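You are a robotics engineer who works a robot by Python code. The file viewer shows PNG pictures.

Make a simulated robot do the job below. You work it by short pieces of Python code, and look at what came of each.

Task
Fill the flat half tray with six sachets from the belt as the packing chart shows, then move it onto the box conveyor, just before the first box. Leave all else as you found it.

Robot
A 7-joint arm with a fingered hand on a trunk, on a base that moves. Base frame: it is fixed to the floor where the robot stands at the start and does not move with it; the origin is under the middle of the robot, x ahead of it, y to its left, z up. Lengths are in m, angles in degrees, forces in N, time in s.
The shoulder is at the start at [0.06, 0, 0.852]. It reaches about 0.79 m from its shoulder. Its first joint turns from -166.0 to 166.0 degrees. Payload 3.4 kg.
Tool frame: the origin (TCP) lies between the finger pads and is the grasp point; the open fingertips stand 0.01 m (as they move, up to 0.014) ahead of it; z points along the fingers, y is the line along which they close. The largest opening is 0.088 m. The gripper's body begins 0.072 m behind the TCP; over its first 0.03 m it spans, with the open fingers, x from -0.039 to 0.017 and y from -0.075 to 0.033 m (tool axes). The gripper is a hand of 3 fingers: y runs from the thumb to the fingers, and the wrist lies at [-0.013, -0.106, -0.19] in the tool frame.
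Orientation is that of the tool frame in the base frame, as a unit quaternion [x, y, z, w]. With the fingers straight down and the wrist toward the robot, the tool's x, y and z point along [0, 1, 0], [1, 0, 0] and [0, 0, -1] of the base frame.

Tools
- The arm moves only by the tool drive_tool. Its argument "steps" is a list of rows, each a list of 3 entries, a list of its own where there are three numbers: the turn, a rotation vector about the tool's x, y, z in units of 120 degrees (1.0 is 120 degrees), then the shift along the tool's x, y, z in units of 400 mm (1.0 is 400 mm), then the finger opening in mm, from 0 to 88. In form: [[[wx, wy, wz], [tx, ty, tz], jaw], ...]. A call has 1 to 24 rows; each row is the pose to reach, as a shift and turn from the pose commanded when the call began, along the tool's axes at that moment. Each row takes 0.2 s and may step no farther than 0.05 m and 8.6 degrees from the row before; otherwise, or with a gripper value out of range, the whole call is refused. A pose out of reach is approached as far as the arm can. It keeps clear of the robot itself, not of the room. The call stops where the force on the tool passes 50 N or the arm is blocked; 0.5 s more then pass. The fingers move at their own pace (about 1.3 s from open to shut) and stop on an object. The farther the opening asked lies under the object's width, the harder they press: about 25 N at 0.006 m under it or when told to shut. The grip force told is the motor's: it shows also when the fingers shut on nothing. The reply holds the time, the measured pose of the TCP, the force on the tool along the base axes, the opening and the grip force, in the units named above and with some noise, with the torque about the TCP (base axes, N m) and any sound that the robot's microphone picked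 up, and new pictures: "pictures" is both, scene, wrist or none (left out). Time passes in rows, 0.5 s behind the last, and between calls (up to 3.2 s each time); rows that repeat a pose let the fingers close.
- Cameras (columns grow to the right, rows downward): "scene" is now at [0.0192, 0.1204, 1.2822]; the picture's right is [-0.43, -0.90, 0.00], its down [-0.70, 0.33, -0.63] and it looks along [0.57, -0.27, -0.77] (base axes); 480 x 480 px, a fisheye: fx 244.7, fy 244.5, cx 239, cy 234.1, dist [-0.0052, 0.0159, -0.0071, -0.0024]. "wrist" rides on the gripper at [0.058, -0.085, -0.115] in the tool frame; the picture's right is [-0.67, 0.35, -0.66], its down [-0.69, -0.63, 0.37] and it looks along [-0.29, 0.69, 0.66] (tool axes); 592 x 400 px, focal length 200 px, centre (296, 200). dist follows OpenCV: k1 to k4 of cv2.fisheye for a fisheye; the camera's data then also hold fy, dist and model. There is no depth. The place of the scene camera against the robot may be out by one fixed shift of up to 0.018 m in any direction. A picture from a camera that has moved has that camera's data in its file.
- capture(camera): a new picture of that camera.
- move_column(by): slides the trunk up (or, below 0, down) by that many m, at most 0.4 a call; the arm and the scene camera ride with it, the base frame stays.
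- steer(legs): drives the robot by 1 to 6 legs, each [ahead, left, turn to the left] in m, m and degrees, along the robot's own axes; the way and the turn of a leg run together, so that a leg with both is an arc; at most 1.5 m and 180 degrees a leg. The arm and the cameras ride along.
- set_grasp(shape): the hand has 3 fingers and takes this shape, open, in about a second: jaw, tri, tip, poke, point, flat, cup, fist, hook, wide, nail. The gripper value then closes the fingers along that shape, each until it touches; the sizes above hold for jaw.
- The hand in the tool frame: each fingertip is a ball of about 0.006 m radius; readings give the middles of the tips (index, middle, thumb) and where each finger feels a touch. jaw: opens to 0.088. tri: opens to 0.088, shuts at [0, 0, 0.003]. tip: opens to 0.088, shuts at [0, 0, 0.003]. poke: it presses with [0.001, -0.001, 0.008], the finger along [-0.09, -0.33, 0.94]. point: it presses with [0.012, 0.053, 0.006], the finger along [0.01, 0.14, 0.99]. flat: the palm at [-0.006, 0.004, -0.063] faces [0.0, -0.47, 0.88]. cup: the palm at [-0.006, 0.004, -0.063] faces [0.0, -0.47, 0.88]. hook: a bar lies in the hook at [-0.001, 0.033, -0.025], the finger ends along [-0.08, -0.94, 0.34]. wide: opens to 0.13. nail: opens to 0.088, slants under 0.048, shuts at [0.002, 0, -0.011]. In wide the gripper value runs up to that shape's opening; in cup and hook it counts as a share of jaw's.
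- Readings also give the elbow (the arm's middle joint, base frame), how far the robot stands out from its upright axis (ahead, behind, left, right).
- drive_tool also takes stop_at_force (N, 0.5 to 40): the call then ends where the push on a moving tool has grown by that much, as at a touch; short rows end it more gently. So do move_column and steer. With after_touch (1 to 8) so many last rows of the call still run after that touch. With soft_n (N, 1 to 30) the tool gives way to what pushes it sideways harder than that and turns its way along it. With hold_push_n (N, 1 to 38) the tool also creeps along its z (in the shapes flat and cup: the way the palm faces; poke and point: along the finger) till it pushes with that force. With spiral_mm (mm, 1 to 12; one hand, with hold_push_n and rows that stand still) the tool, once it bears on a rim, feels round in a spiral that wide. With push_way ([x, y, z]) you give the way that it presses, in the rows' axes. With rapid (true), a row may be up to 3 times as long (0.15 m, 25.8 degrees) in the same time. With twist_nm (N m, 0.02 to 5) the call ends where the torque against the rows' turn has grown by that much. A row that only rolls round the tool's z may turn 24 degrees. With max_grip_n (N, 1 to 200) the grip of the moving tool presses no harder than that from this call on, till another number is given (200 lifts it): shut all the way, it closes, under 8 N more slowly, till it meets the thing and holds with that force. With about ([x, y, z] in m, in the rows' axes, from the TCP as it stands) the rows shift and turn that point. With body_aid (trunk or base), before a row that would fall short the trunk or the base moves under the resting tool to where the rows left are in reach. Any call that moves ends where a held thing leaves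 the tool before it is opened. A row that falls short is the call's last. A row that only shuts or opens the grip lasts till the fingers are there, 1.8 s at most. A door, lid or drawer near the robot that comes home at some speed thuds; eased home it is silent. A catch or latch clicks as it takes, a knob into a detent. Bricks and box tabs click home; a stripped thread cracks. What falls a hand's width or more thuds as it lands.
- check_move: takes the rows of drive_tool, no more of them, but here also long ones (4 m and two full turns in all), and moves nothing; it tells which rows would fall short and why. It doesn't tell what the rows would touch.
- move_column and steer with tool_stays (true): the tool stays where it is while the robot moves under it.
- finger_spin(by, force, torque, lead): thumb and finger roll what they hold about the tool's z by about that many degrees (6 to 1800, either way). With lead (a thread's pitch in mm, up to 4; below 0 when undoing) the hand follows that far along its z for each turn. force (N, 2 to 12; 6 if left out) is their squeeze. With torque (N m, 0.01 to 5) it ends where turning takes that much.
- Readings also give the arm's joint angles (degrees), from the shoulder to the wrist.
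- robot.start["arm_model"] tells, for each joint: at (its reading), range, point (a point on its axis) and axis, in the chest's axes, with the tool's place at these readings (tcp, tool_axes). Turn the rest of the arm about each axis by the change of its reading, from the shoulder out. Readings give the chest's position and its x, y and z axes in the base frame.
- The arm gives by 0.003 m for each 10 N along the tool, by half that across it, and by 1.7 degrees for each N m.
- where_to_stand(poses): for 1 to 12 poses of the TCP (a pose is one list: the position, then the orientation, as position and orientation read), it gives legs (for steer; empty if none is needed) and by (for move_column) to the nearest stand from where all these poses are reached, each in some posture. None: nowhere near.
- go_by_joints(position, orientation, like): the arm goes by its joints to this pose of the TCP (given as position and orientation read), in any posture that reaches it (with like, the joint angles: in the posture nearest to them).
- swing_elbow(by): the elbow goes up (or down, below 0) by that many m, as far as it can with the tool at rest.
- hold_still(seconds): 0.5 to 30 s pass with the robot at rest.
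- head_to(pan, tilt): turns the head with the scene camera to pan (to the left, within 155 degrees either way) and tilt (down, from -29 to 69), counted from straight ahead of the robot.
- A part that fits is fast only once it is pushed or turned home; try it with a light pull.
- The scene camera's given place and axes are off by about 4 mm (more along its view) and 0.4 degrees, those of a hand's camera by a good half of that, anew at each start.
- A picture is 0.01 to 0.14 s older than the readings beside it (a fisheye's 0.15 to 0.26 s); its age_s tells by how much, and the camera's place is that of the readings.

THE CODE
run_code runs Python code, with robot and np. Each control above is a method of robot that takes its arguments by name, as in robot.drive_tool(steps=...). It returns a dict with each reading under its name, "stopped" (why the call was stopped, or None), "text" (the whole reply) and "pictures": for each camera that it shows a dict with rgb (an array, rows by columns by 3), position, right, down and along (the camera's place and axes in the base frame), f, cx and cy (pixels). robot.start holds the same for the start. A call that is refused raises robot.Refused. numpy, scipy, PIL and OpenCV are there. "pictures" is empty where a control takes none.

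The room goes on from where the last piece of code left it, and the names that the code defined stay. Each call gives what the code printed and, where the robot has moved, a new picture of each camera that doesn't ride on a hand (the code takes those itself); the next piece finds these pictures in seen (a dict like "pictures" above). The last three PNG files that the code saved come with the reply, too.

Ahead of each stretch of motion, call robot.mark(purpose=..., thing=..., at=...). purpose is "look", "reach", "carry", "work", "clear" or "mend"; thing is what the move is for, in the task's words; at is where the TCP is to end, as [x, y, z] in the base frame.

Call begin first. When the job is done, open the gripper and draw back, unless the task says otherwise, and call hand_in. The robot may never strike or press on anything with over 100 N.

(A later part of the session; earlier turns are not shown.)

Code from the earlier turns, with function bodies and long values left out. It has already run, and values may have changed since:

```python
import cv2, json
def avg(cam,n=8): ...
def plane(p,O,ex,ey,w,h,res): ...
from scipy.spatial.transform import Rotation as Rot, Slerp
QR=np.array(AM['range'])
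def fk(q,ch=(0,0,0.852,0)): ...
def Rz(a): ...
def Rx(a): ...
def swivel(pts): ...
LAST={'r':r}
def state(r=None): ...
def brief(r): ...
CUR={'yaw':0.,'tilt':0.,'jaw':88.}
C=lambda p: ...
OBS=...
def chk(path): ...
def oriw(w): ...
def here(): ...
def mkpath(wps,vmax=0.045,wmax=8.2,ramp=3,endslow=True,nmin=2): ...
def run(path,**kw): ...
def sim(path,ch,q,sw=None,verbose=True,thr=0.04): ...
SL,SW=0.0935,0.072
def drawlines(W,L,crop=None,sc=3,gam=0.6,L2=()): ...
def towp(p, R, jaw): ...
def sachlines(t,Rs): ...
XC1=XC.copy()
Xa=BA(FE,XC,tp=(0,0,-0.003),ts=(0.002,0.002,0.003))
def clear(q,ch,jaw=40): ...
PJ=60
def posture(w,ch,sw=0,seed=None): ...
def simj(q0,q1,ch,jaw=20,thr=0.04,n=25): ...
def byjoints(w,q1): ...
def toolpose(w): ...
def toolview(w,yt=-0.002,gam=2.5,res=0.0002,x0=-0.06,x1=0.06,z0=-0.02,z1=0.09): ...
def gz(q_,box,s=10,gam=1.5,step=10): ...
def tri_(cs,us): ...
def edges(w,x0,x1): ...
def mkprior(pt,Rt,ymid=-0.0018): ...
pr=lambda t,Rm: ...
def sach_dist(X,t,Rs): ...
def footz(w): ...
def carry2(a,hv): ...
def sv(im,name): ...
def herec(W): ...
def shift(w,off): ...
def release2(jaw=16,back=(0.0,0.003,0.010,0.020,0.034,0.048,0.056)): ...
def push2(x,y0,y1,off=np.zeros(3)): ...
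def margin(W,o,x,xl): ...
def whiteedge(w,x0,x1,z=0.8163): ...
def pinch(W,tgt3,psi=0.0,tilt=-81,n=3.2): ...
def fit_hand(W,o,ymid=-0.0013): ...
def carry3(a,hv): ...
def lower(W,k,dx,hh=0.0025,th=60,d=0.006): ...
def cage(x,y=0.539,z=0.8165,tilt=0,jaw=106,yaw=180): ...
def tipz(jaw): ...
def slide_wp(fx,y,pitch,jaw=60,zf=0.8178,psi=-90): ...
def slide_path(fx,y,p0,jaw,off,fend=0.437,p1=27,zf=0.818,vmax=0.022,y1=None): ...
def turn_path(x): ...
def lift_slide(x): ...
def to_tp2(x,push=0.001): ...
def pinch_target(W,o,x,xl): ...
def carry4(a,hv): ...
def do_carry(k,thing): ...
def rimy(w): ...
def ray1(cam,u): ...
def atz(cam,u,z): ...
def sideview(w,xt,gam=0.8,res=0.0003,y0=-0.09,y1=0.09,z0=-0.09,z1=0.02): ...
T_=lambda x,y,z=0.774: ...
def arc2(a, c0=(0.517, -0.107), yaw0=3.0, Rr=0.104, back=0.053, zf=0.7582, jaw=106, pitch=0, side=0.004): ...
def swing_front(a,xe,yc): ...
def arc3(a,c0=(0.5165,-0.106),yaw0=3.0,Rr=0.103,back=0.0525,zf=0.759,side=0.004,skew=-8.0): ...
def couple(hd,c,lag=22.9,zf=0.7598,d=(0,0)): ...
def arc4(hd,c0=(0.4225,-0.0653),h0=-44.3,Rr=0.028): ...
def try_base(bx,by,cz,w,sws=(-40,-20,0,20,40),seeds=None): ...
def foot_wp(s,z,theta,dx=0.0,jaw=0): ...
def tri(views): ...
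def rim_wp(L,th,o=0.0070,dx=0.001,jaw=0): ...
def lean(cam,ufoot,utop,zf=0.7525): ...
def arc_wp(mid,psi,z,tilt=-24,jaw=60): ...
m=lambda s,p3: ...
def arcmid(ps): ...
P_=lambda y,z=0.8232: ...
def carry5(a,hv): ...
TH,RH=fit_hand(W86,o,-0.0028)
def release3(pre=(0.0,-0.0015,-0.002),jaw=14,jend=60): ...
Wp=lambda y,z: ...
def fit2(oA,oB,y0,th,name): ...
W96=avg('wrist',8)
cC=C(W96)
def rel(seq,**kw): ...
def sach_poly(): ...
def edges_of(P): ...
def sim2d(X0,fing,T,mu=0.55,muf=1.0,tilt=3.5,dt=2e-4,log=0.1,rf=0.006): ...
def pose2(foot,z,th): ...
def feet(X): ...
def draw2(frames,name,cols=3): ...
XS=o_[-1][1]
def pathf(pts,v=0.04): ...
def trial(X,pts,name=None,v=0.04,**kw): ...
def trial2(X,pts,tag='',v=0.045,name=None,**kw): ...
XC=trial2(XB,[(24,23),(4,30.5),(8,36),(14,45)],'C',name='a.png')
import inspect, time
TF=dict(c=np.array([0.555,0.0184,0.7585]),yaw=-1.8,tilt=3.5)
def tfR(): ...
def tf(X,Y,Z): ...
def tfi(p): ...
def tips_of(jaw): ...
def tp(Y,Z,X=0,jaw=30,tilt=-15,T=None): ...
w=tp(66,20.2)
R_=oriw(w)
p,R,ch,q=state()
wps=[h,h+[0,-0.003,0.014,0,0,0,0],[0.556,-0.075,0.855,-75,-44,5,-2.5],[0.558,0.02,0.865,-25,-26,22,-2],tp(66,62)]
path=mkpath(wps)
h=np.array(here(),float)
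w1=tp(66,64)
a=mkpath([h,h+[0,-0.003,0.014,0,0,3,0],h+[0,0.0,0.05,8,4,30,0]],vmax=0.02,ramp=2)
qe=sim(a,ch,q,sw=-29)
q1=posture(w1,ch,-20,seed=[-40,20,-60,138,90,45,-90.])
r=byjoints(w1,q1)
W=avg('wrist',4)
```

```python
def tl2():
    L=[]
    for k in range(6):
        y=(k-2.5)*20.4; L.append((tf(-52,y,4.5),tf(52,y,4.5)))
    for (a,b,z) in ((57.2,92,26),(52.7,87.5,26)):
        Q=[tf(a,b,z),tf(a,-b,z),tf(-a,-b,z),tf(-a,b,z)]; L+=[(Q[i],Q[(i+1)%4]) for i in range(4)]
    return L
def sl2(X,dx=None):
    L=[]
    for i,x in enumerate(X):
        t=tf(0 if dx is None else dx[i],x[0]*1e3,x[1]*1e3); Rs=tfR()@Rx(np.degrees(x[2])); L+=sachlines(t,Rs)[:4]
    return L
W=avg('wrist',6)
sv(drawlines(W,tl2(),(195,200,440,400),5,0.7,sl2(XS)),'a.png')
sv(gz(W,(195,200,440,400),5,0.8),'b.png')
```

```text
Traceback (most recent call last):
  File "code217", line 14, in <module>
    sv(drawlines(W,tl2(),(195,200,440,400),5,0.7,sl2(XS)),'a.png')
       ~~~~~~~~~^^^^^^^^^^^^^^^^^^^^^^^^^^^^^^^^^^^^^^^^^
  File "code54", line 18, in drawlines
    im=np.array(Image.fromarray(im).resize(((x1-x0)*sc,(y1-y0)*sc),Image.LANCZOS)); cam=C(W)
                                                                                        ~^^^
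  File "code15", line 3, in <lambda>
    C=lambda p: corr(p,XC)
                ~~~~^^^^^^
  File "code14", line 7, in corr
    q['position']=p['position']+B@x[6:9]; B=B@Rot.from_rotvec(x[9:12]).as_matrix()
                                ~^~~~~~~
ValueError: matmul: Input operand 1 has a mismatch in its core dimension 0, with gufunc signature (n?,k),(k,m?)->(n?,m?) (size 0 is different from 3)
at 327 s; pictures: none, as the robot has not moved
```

```python
print(XC)
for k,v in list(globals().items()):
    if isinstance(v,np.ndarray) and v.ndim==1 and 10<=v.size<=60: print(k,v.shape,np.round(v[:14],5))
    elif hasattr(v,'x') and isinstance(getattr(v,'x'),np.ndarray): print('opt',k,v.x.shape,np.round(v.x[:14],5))
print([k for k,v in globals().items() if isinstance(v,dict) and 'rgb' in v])
import linecache
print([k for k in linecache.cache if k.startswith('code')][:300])
```

```text
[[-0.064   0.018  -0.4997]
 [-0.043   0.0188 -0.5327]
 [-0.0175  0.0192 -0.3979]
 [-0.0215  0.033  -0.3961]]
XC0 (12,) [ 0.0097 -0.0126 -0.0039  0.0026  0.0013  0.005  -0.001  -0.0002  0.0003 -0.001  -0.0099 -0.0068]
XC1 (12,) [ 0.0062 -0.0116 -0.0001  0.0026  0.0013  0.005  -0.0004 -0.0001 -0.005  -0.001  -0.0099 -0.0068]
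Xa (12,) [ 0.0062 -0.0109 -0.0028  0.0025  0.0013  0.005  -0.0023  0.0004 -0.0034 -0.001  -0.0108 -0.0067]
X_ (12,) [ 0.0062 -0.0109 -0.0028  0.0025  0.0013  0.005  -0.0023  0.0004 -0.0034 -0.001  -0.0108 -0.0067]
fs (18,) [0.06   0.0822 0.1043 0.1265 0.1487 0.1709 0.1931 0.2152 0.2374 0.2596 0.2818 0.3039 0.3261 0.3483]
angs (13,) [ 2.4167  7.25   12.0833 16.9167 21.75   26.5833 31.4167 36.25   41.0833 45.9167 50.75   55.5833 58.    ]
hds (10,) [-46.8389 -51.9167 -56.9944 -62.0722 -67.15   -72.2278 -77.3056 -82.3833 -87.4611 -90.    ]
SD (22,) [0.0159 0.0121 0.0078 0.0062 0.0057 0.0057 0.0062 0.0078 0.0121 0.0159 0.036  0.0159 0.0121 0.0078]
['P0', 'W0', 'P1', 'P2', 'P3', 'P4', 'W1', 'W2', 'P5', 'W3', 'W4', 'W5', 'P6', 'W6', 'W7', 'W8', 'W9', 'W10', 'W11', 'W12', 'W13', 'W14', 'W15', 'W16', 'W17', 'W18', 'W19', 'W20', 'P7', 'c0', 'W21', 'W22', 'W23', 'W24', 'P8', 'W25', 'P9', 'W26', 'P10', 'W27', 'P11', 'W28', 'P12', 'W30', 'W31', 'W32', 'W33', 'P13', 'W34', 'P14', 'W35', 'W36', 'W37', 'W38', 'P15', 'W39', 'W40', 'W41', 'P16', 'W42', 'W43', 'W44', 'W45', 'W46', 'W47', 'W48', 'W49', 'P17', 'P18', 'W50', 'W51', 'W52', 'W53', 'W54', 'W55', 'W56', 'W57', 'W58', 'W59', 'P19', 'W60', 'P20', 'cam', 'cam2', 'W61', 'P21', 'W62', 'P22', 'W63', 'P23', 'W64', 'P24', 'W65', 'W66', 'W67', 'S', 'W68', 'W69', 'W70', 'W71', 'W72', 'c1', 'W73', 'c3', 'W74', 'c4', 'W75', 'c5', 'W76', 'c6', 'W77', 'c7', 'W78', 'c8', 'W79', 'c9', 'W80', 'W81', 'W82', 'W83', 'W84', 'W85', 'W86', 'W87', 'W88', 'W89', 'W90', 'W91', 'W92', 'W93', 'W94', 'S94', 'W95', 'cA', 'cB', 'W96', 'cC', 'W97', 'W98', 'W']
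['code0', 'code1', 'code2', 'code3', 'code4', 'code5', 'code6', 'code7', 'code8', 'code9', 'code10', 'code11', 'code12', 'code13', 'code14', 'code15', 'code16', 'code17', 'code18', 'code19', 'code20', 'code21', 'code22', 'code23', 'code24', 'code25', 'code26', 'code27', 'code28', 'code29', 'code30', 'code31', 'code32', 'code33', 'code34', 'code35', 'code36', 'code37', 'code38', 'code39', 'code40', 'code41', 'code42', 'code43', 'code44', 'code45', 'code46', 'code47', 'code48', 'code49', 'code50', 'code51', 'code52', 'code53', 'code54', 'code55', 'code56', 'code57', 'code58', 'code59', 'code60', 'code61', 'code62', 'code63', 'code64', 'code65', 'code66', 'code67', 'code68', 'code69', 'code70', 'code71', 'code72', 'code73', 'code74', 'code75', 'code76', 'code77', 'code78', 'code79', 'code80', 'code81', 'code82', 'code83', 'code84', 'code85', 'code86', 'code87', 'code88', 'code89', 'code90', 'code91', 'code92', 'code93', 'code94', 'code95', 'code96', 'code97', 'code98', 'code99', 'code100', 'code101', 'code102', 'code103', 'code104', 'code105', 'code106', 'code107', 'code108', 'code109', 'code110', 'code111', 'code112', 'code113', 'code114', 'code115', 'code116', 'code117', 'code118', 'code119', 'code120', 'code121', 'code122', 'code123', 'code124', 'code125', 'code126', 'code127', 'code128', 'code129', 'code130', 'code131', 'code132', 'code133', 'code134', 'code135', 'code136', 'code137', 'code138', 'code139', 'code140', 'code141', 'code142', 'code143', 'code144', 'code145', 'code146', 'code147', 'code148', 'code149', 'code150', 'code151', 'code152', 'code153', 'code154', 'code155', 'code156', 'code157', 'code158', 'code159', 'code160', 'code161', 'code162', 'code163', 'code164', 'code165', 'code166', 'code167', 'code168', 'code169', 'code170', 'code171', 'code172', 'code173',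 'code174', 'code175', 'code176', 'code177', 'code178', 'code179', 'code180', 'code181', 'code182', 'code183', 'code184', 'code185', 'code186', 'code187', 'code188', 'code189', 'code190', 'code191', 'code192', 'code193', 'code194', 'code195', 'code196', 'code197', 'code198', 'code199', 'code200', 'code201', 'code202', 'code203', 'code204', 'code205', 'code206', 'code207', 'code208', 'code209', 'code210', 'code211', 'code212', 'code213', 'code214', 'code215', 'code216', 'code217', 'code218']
at 327 s; pictures: none, as the robot has not moved
```

```python
import re
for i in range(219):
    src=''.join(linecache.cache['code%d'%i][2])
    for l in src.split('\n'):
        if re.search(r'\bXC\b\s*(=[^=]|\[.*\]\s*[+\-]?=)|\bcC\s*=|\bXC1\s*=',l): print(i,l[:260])
def recover(Wr,c):
    B=np.stack([Wr['right'],Wr['down'],Wr['along']],1); B2=np.stack([c['right'],c['down'],c['along']],1)
    return np.r_[np.linalg.solve(B,c['position']-np.array(Wr['position'])),Rot.from_matrix(np.linalg.solve(B,B2)).as_rotvec()]
print(recover(W96,cC).round(5), XC1.round(5), Xa.round(5))
```

```text
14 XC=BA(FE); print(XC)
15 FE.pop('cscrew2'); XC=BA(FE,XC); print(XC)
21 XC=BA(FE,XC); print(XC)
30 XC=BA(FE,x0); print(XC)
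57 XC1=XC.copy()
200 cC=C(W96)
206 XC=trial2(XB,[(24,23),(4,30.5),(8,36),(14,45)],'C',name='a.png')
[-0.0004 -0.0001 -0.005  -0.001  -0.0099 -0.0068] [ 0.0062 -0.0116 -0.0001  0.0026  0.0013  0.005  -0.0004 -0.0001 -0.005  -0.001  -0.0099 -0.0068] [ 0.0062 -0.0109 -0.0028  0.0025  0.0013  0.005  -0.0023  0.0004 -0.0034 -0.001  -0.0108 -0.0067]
at 327 s; pictures: none, as the robot has not moved
```

```python
XC=XC1.copy(); print(SL,SW,TH,PJ)
sv(drawlines(W,tl2(),(195,200,440,400),5,0.7,sl2(XS)),'a.png')
sv(gz(W,(195,200,440,400),5,0.8),'b.png')
```

```text
0.0935 0.072 [ 0.0015 -0.0029  0.0184] 60
at 327 s; pictures: a.png, b.png
```

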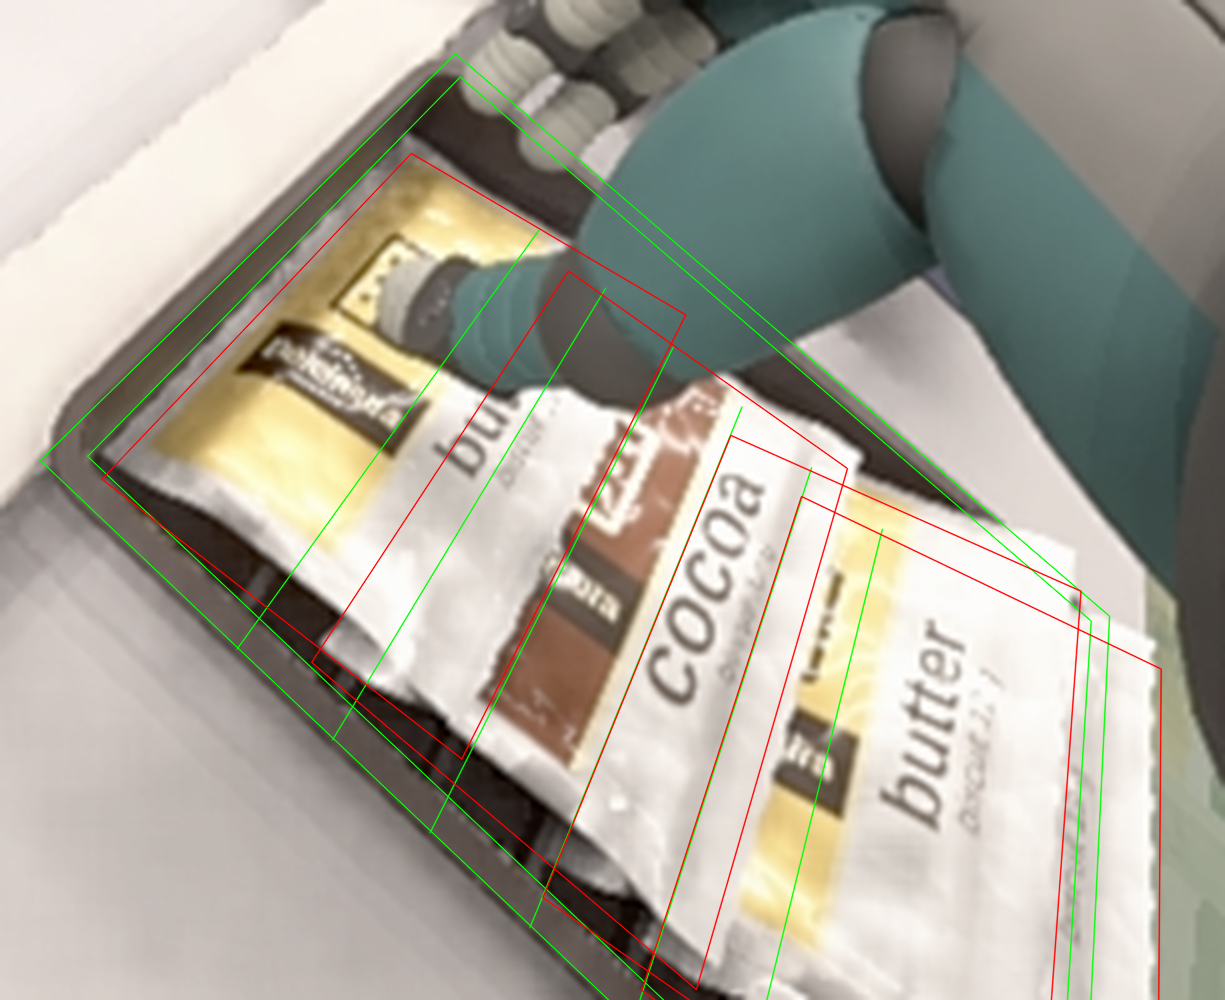

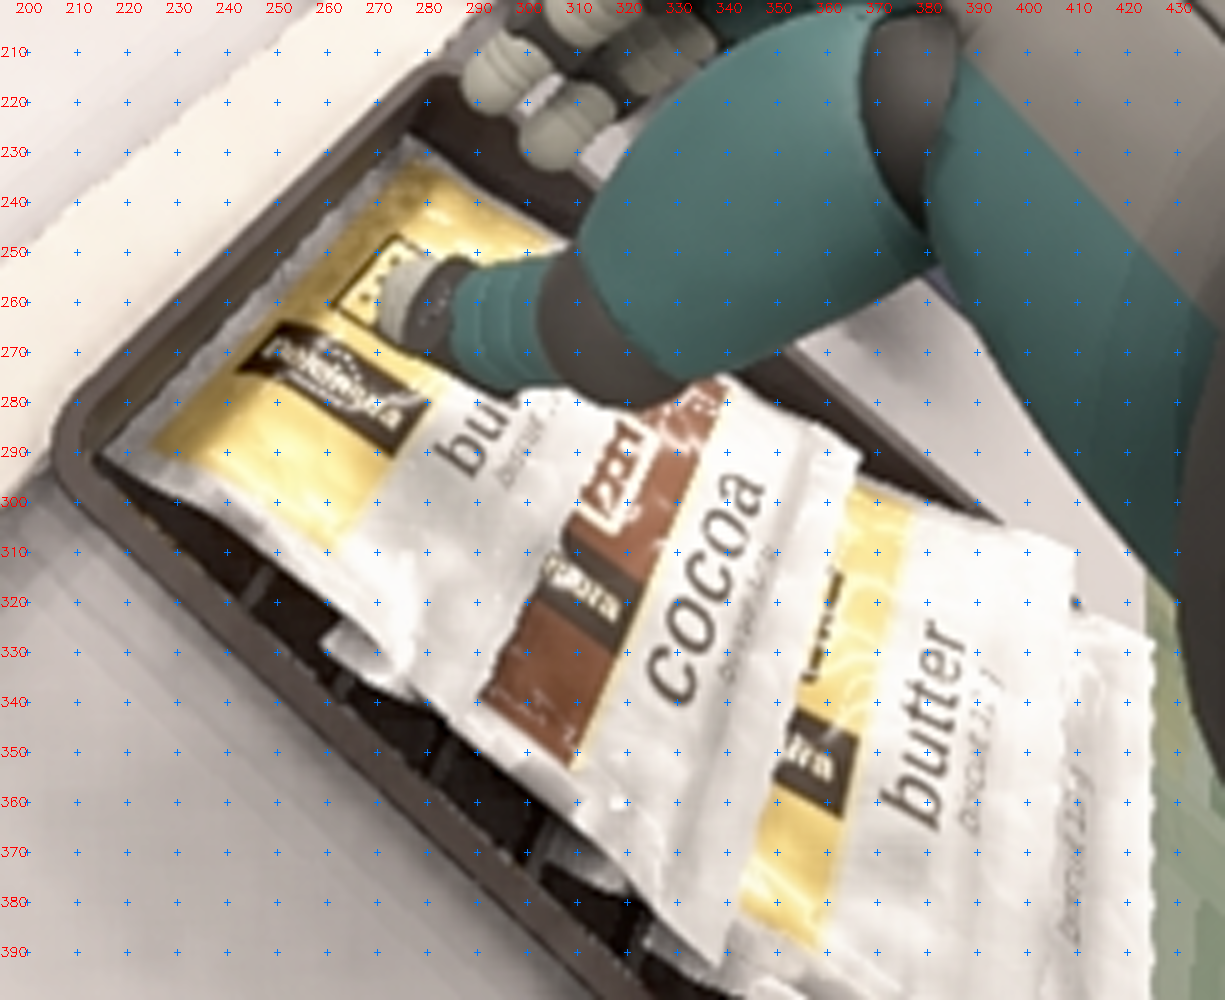

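```python
def tview(W,Z,X0=-65,X1=65,Y0=-100,Y1=100,res=0.16,gam=0.6):
    Rt=tfR(); im=plane(C(W),tf(X1,Y1,Z),-Rt[:,1],-Rt[:,0],(Y1-Y0)*1e-3,(X1-X0)*1e-3,res*1e-3)
    im=np.ascontiguousarray((255*(im/255.)**gam).astype(np.uint8))
    for Y in range(int(np.ceil(Y0/10))*10,Y1,10):
        u=int(round((Y1-Y)/res)); cv2.putText(im,str(Y),(u-10,12),0,0.4,(255,0,0),1)
        for X in range(int(np.ceil(X0/10))*10,X1,10): cv2.drawMarker(im,(u,int(round((X1-X)/res))),(0,120,255),cv2.MARKER_CROSS,5,1)
    for X in range(int(np.ceil(X0/10))*10,X1,10): cv2.putText(im,str(X),(0,int(round((X1-X)/res))+4),0,0.4,(255,0,0),1)
    return im
W99=W
sv(tview(W,4.0,gam=0.5),'a.png'); sv(tview(W,26),'b.png')
```

```text
at 327 s; pictures: a.png, b.png
```

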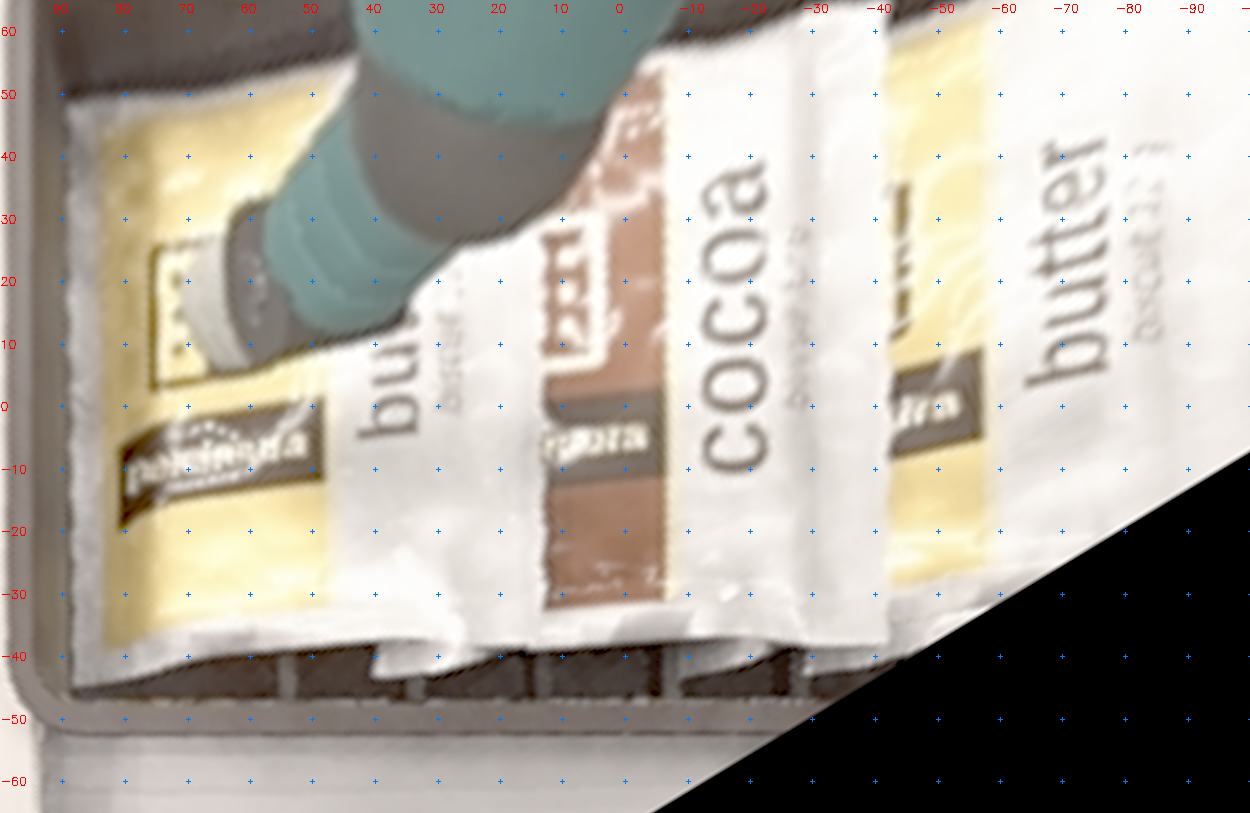

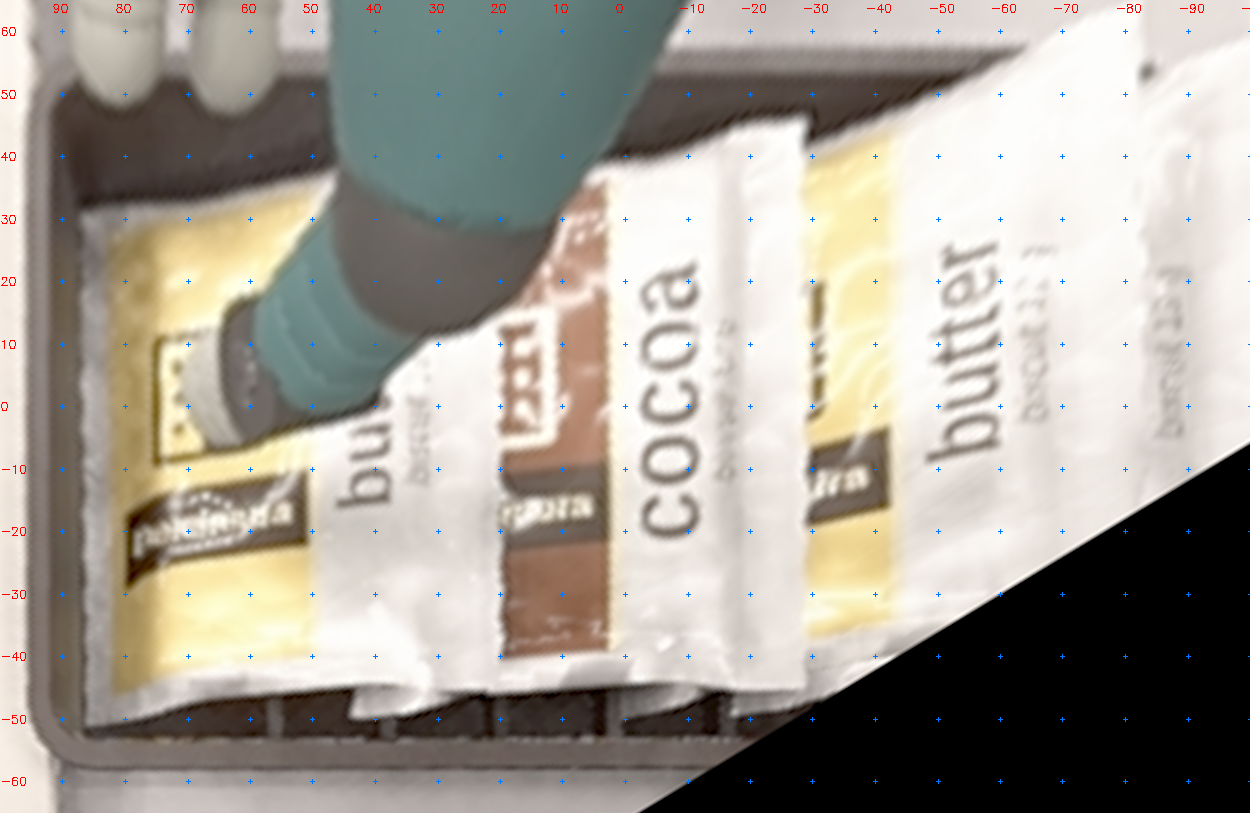

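```python
TF['c']=np.array([0.5546,0.0218,0.7593])
TT=np.array([[0.0053,0.0213,0.0044],[-0.0103,0.0208,0.0036],[-0.0004,-0.0211,0.0027]])
def tp(Y,Z,X=3,jaw=30,tilt=-15,T=None):
    T=TT if T is None else T
    d=T[1]-T[2]; yaw=np.degrees(np.arctan2(-d[0],d[1]))
    R_=oriw([0,0,0,yaw,tilt,jaw,TF['yaw']]); a=R_@d/np.linalg.norm(d); b=tfR()[:,0]; R_=Rot.from_rotvec(np.cross(a,b)).as_matrix()@R_
    return np.array(towp(tf(X,Y,Z)-R_@(0.5*(T[1]+T[2])),R_,jaw),float)
w=tp(66,20.2); print(w.round(4),[tfi(w[:3]+oriw(w)@t).round(1) for t in TT])
sv(tview(W,4.0,gam=0.5),'b.png')
XS2=XS.copy(); XS2[2,0]-=0.002
t0=time.time()
for dz in (0,-2,2):
    trial2(XS2,[(65,28),(65,20.2+dz),(63,20.2+dz),(33,26.5+dz)],'A%d'%dz,name='a.png' if dz==0 else None)
print(time.time()-t0)
```

```text
[  0.5587   0.0931   0.7798  17.7535 -15.0466  30.      -6.4173] [array([21.4, 80.8, 24.2]), array([24.5, 66. , 20.2]), array([-18.5,  66. ,  20.2])]
A0 max ratio 0.90 ratios [-0.0, -0.0, 0.1, 0.5, 0.8, 0.8, 0.9, 0.8, 0.7, -0.0, -0.0] 
    #4 [39, 39, 39, 39, 37, 35, 33, 31, 29, 29, 29] 
    #5 [86, 86, 86, 82, 78, 74, 70, 65, 61, 61, 61] [(-32.4, 0.7, 29.0), (-12.0, 0.6, 31.0), (29.0, 4.3, 17.0), (61.2, 5.7, 17.0)]
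A-2 max ratio 2.07 ratios [-0.0, 0.0, 0.8, 1.3, 2.1, 1.4, 1.4, 1.4, 1.4, 1.3, 1.2] 
    #4 [39, 39, 36, 32, 31, 28, 28, 28, 28, 28, 28] 
    #5 [86, 86, 83, 79, 79, 75, 70, 65, 61, 59, 59] [(-32.5, 0.7, 29.0), (-12.1, 0.5, 30.0), (28.3, 4.0, 17.0), (58.6, 5.5, 17.0)]
A2 max ratio -0.00 ratios [-0.0, -0.0, -0.0, -0.0, -0.0, -0.0, -0.0, -0.0, -0.0, -0.0, -0.0] 
    #4 [39, 39, 39, 39, 39, 39, 39, 39, 39, 39, 39] 
    #5 [86, 86, 86, 86, 86, 86, 86, 86, 86, 86, 86] [(-32.4, 0.7, 29.0), (-12.0, 0.6, 31.0), (38.9, 6.6, 10.0), (86.2, 1.3, 16.0)]
26.1585111618042
at 327 s; pictures: b.png, a.png
```

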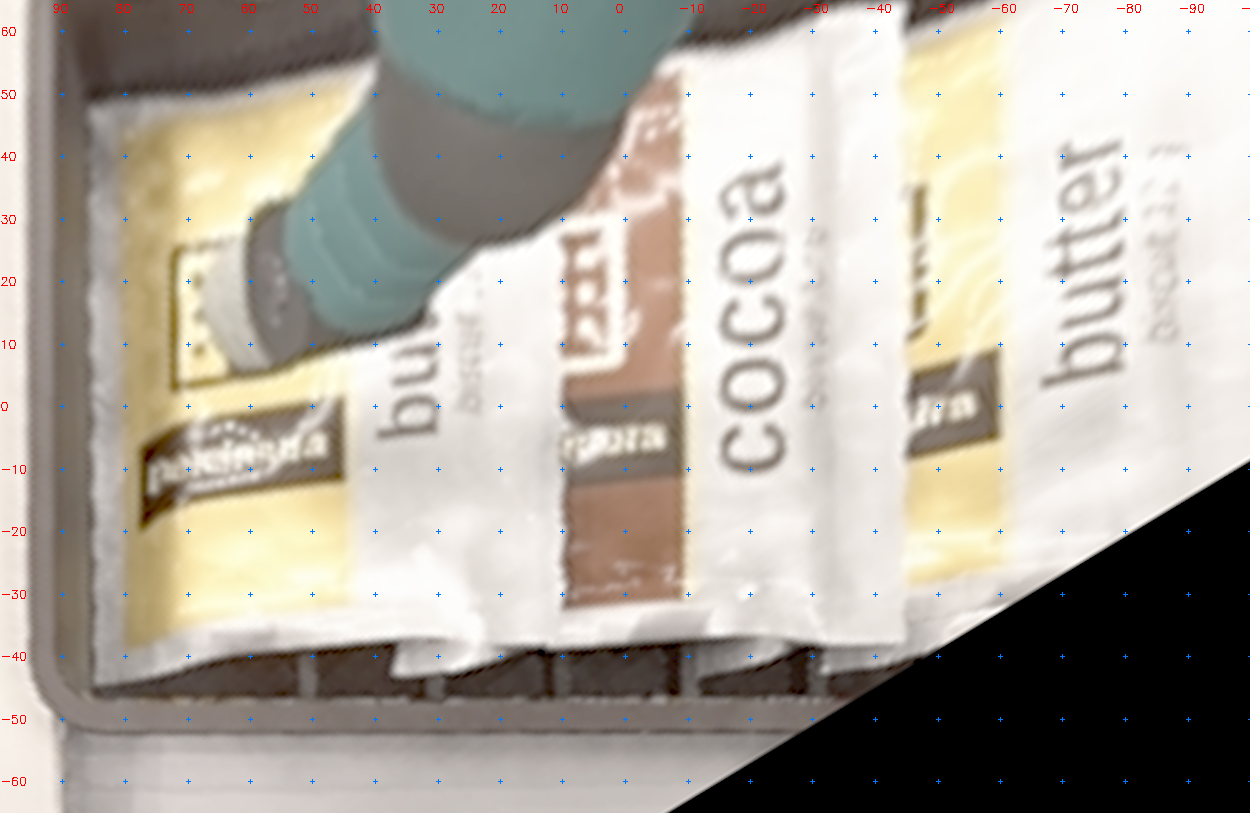

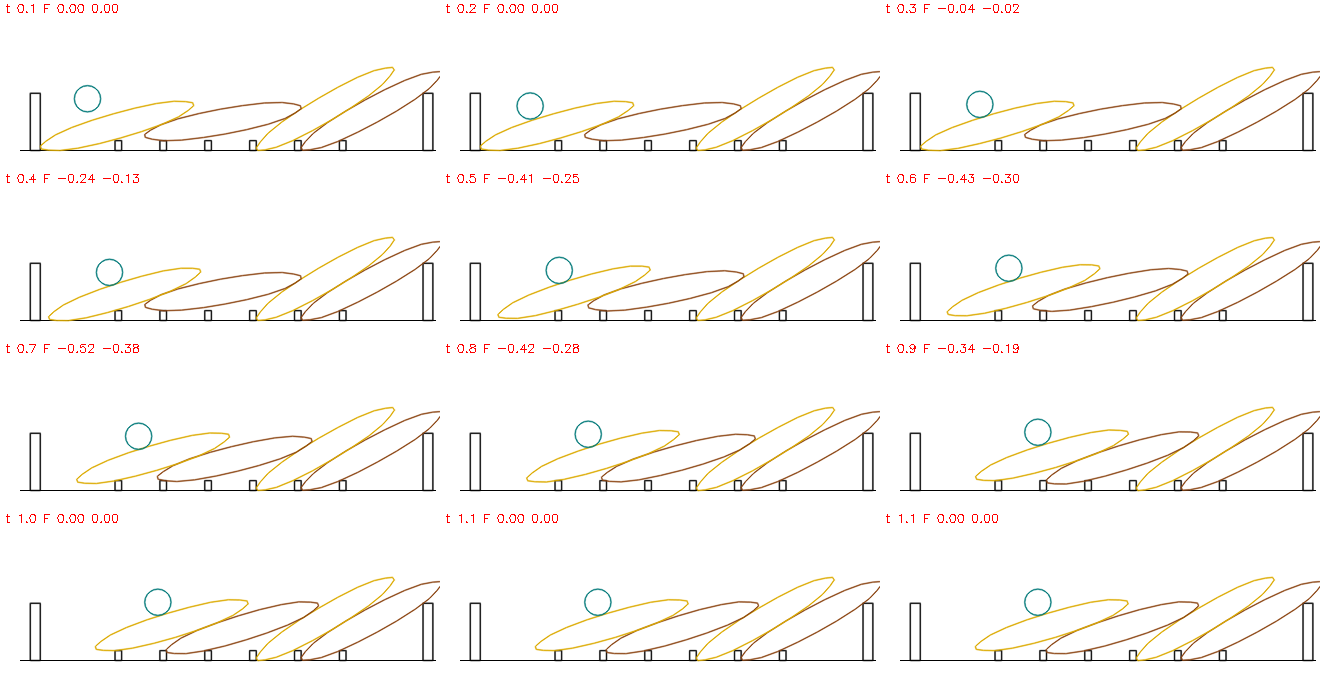

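```python
def stroke(pts,W,v=0.004,vfast=0.009,nfast=1,**kw):
    h,off=herec(W); p,R,ch,q=state(); h=np.array(towp(p,R,CUR['jaw']),float)
    wps=[h]+[shift(tp(Y,Z,**kw),off) for Y,Z in pts]
    out=[]
    for i,(a,b) in enumerate(zip(wps[:-1],wps[1:])):
        n=max(1,int(np.ceil(np.linalg.norm(a[:3]-b[:3])/(vfast if i<nfast else v))))
        out+=[a+(b-a)*(k+1)/n for k in range(n)]
    return np.array(out)
def look(Z=4.0,name='a.png',n=3):
    W=avg('wrist',n); pt,Rt=toolpose(W); T=np.array(LAST['r']['fingertips'])
    print('tips in tray',[tfi(pt+Rt@t).round(1).tolist() for t in T]); sv(tview(W,Z,gam=0.6),name); return W
path=stroke([(64,34),(63,24),(62,21),(56,21.3)],W)
print(len(path)); sim(path,*state()[2:])
robot.mark(purpose='mend',thing='butter sachet that lies out of its slot',at=[float(x) for x in path[-1][:3]])
r=run(path); W=look()
```

```text
10
 rows 10 bad 0 qend [ 88.  11.  73. 139.  76.  20. -94.] qmin [ 88. -15.  72. 137.  76.  19. -95.] qmax [ 93.  11.  78. 140.  80.  41. -81.] maxstep [2. 6. 2. 1. 1. 5. 3.] elbow [0.23 0.02 1.18]
  near: {'table': (0.019, 'thumb'), 'rail': (0.01, 'tip'), 'tray': (-0.006, 'thumb')}
t 329.9 pos [0.5563, 0.0834, 0.7807] q [0.628, 0.767, 0.109, -0.072] F [0.8, 0.1, 0.4] w 0.0277 gf 0.1 stopped None
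   joints [89.8, 12.9, 74.9, 139.1, 73.0, 18.3, -92.5] elbow [0.2337, 0.0161, 1.173] chest [0.1359, 0.0807, 0.9218] base [0.1362, 0.0791, -0.3]
   >> touch: [-, -, [-0.0046, -0.0224, 0.0106]]
   >> joints allow a turn about the tool's z of: [230.0, -200.0]
tips in tray [[20.6, 68.9, 24.5], [23.7, 54.1, 20.5], [-19.4, 54.0, 20.6]]
at 330 s; pictures: scene, a.png
```

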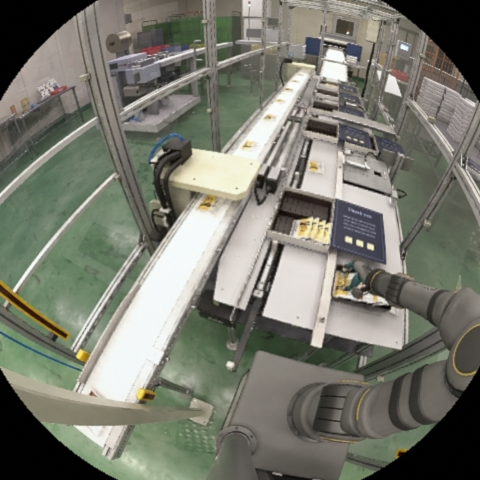

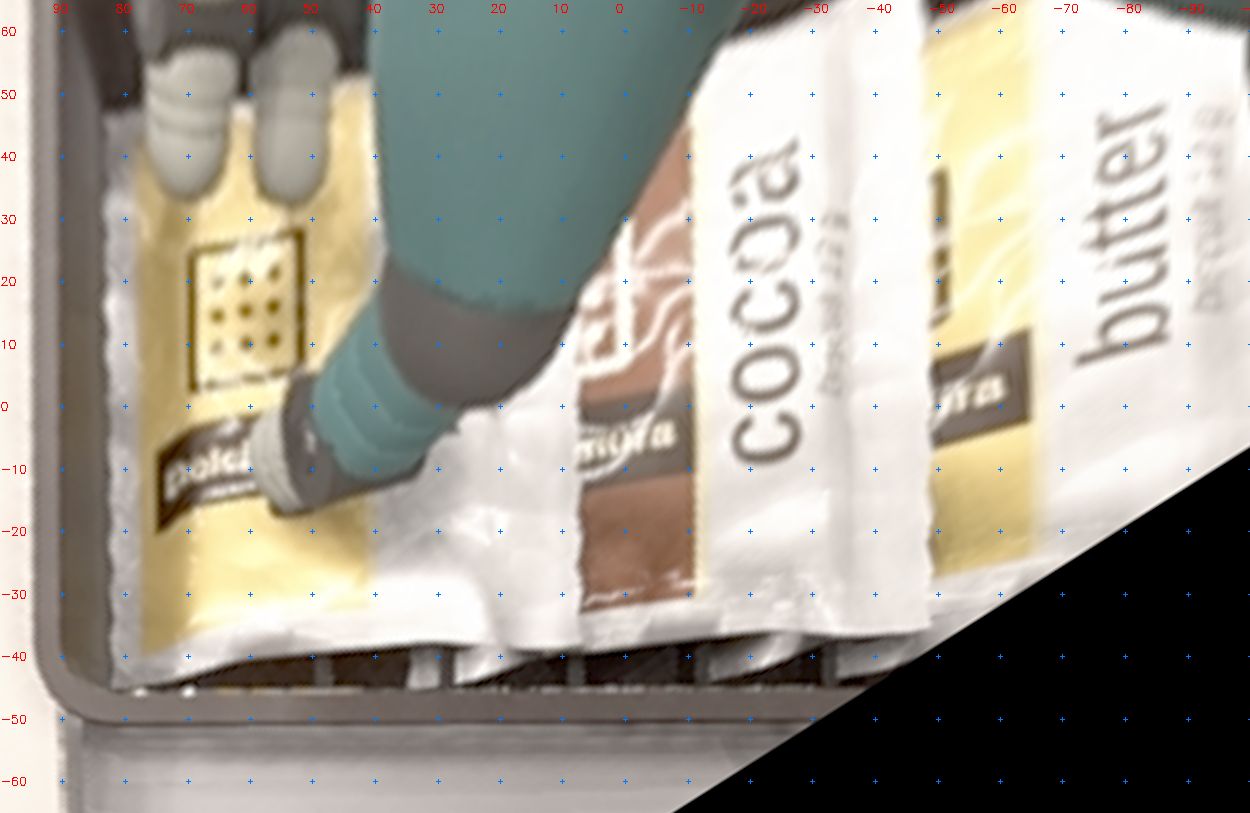

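```python
W100=avg('wrist',6)
sv(gz(W100,(190,240,400,400),6,0.7),'a.png')
sv(gz(W99,(200,270,380,400),7,0.7),'b.png')
r=robot.hold_still(seconds=1.0); LAST['r']=r; brief(r); print(r['fingertips'])
```

```text
t 336.7 pos [0.5562, 0.0833, 0.7805] q [0.628, 0.767, 0.108, -0.071] F [0.2, 0.6, 0.3] w 0.029 gf 0.0 stopped None
   joints [89.7, 12.9, 74.9, 139.1, 73.0, 18.3, -92.5] elbow [0.2337, 0.0161, 1.173] chest [0.1359, 0.0808, 0.9218] base [0.1362, 0.0791, -0.3]
   >> mean force: [-0.17, 0.07, 0.53]
[[0.0053, 0.0213, 0.0044], [-0.0103, 0.0208, 0.0036], [0.0001, -0.0226, 0.0034]]
at 337 s; pictures: scene, a.png, b.png
```

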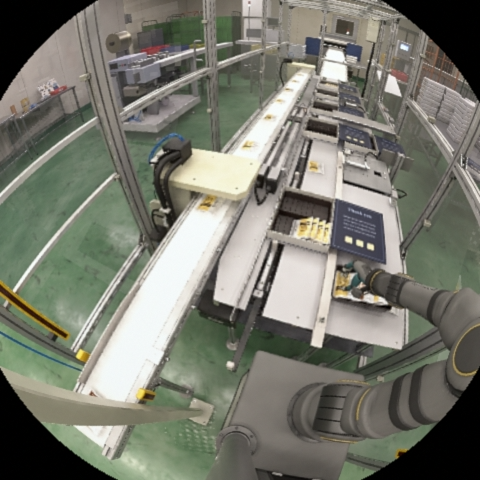

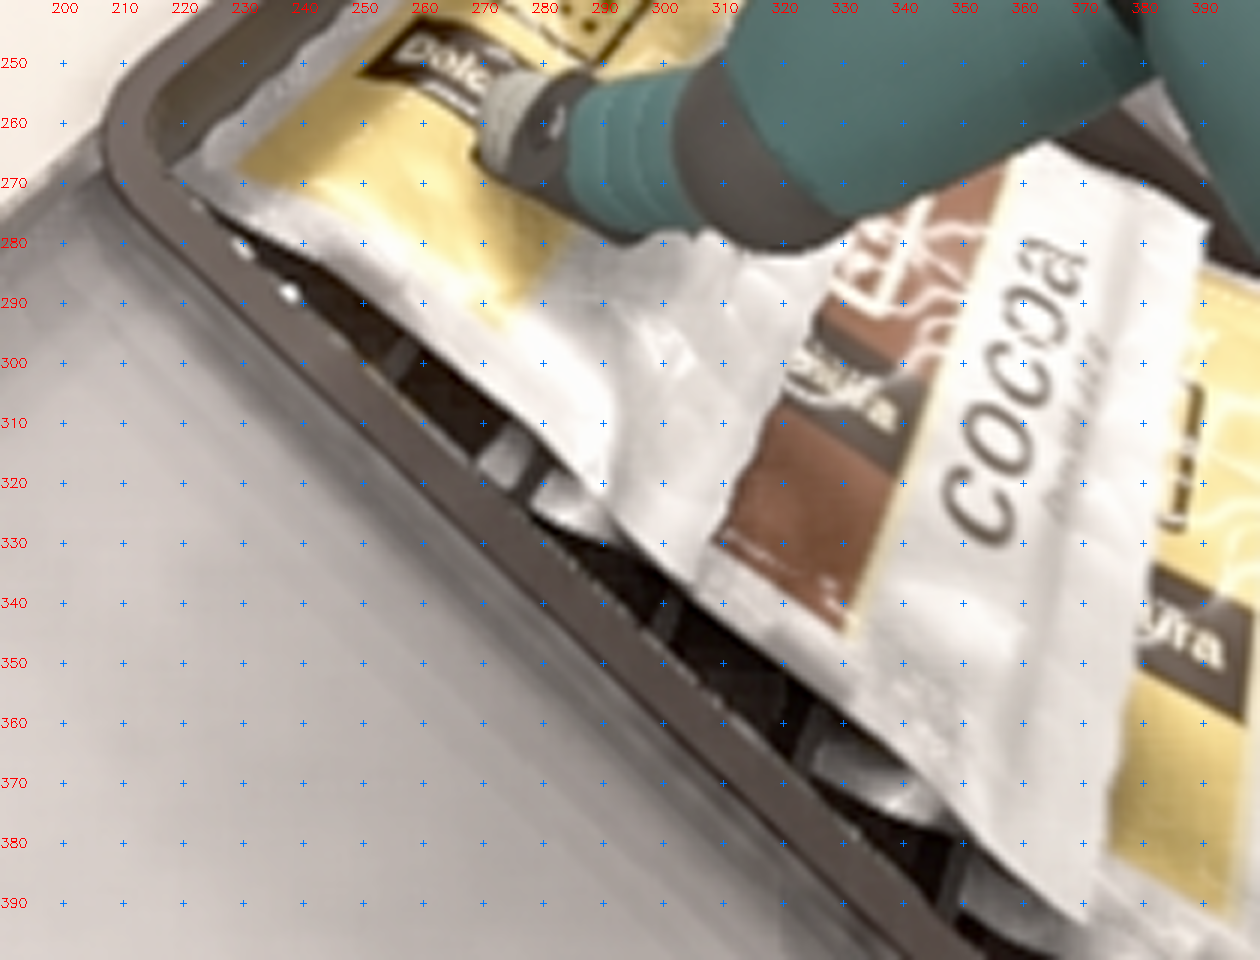

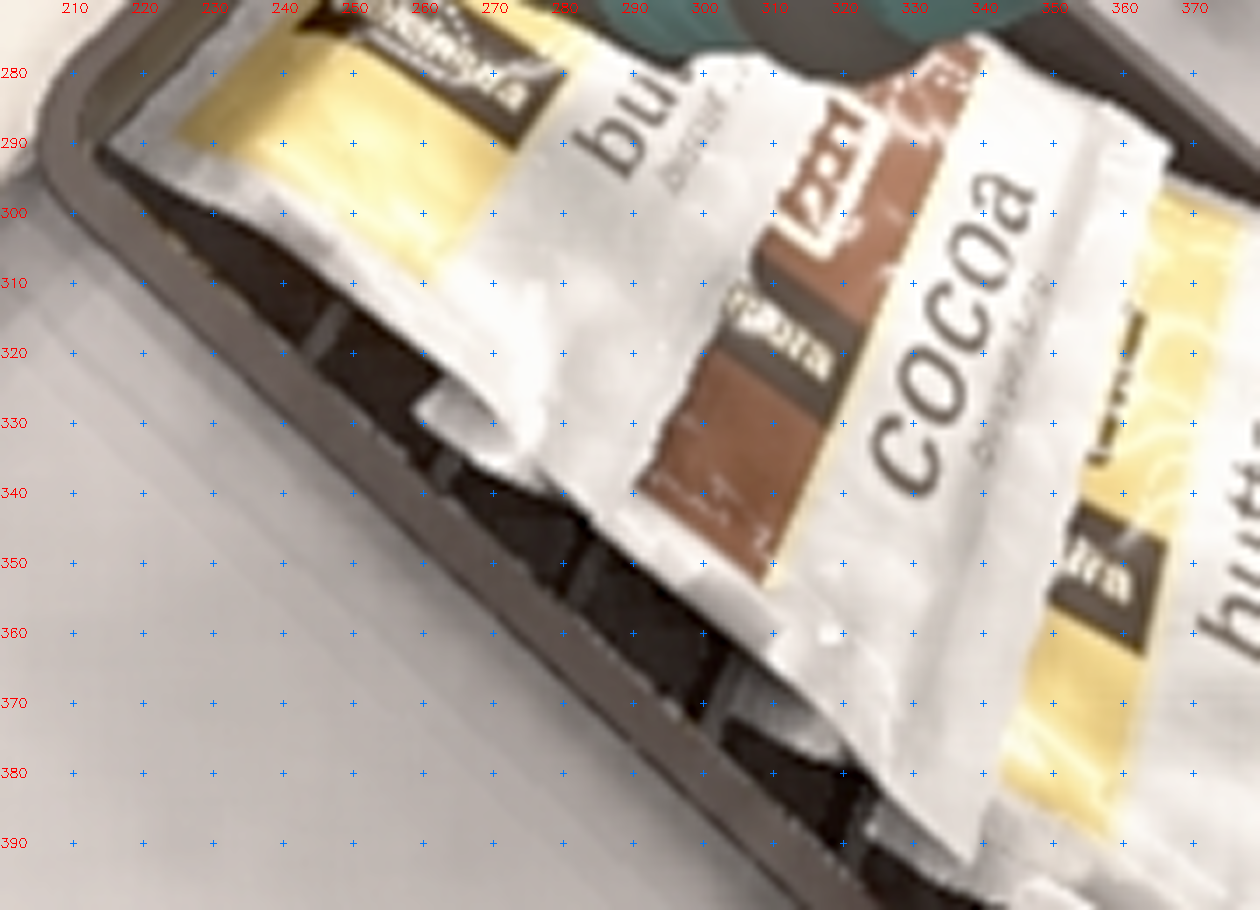

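```python
TF['c']=TF['c']+[0,-0.0026,0]
W=look(n=2); W101=W
sv(gz(W,(190,240,400,400),6,0.7),'b.png'); sv(cv2.resize(W['rgb'],None,fx=2,fy=2,interpolation=cv2.INTER_CUBIC),'c.png')
```

```text
tips in tray [[20.5, 71.5, 24.7], [23.6, 56.7, 20.7], [-21.0, 57.1, 20.1]]
at 340 s; pictures: a.png, b.png, c.png
```

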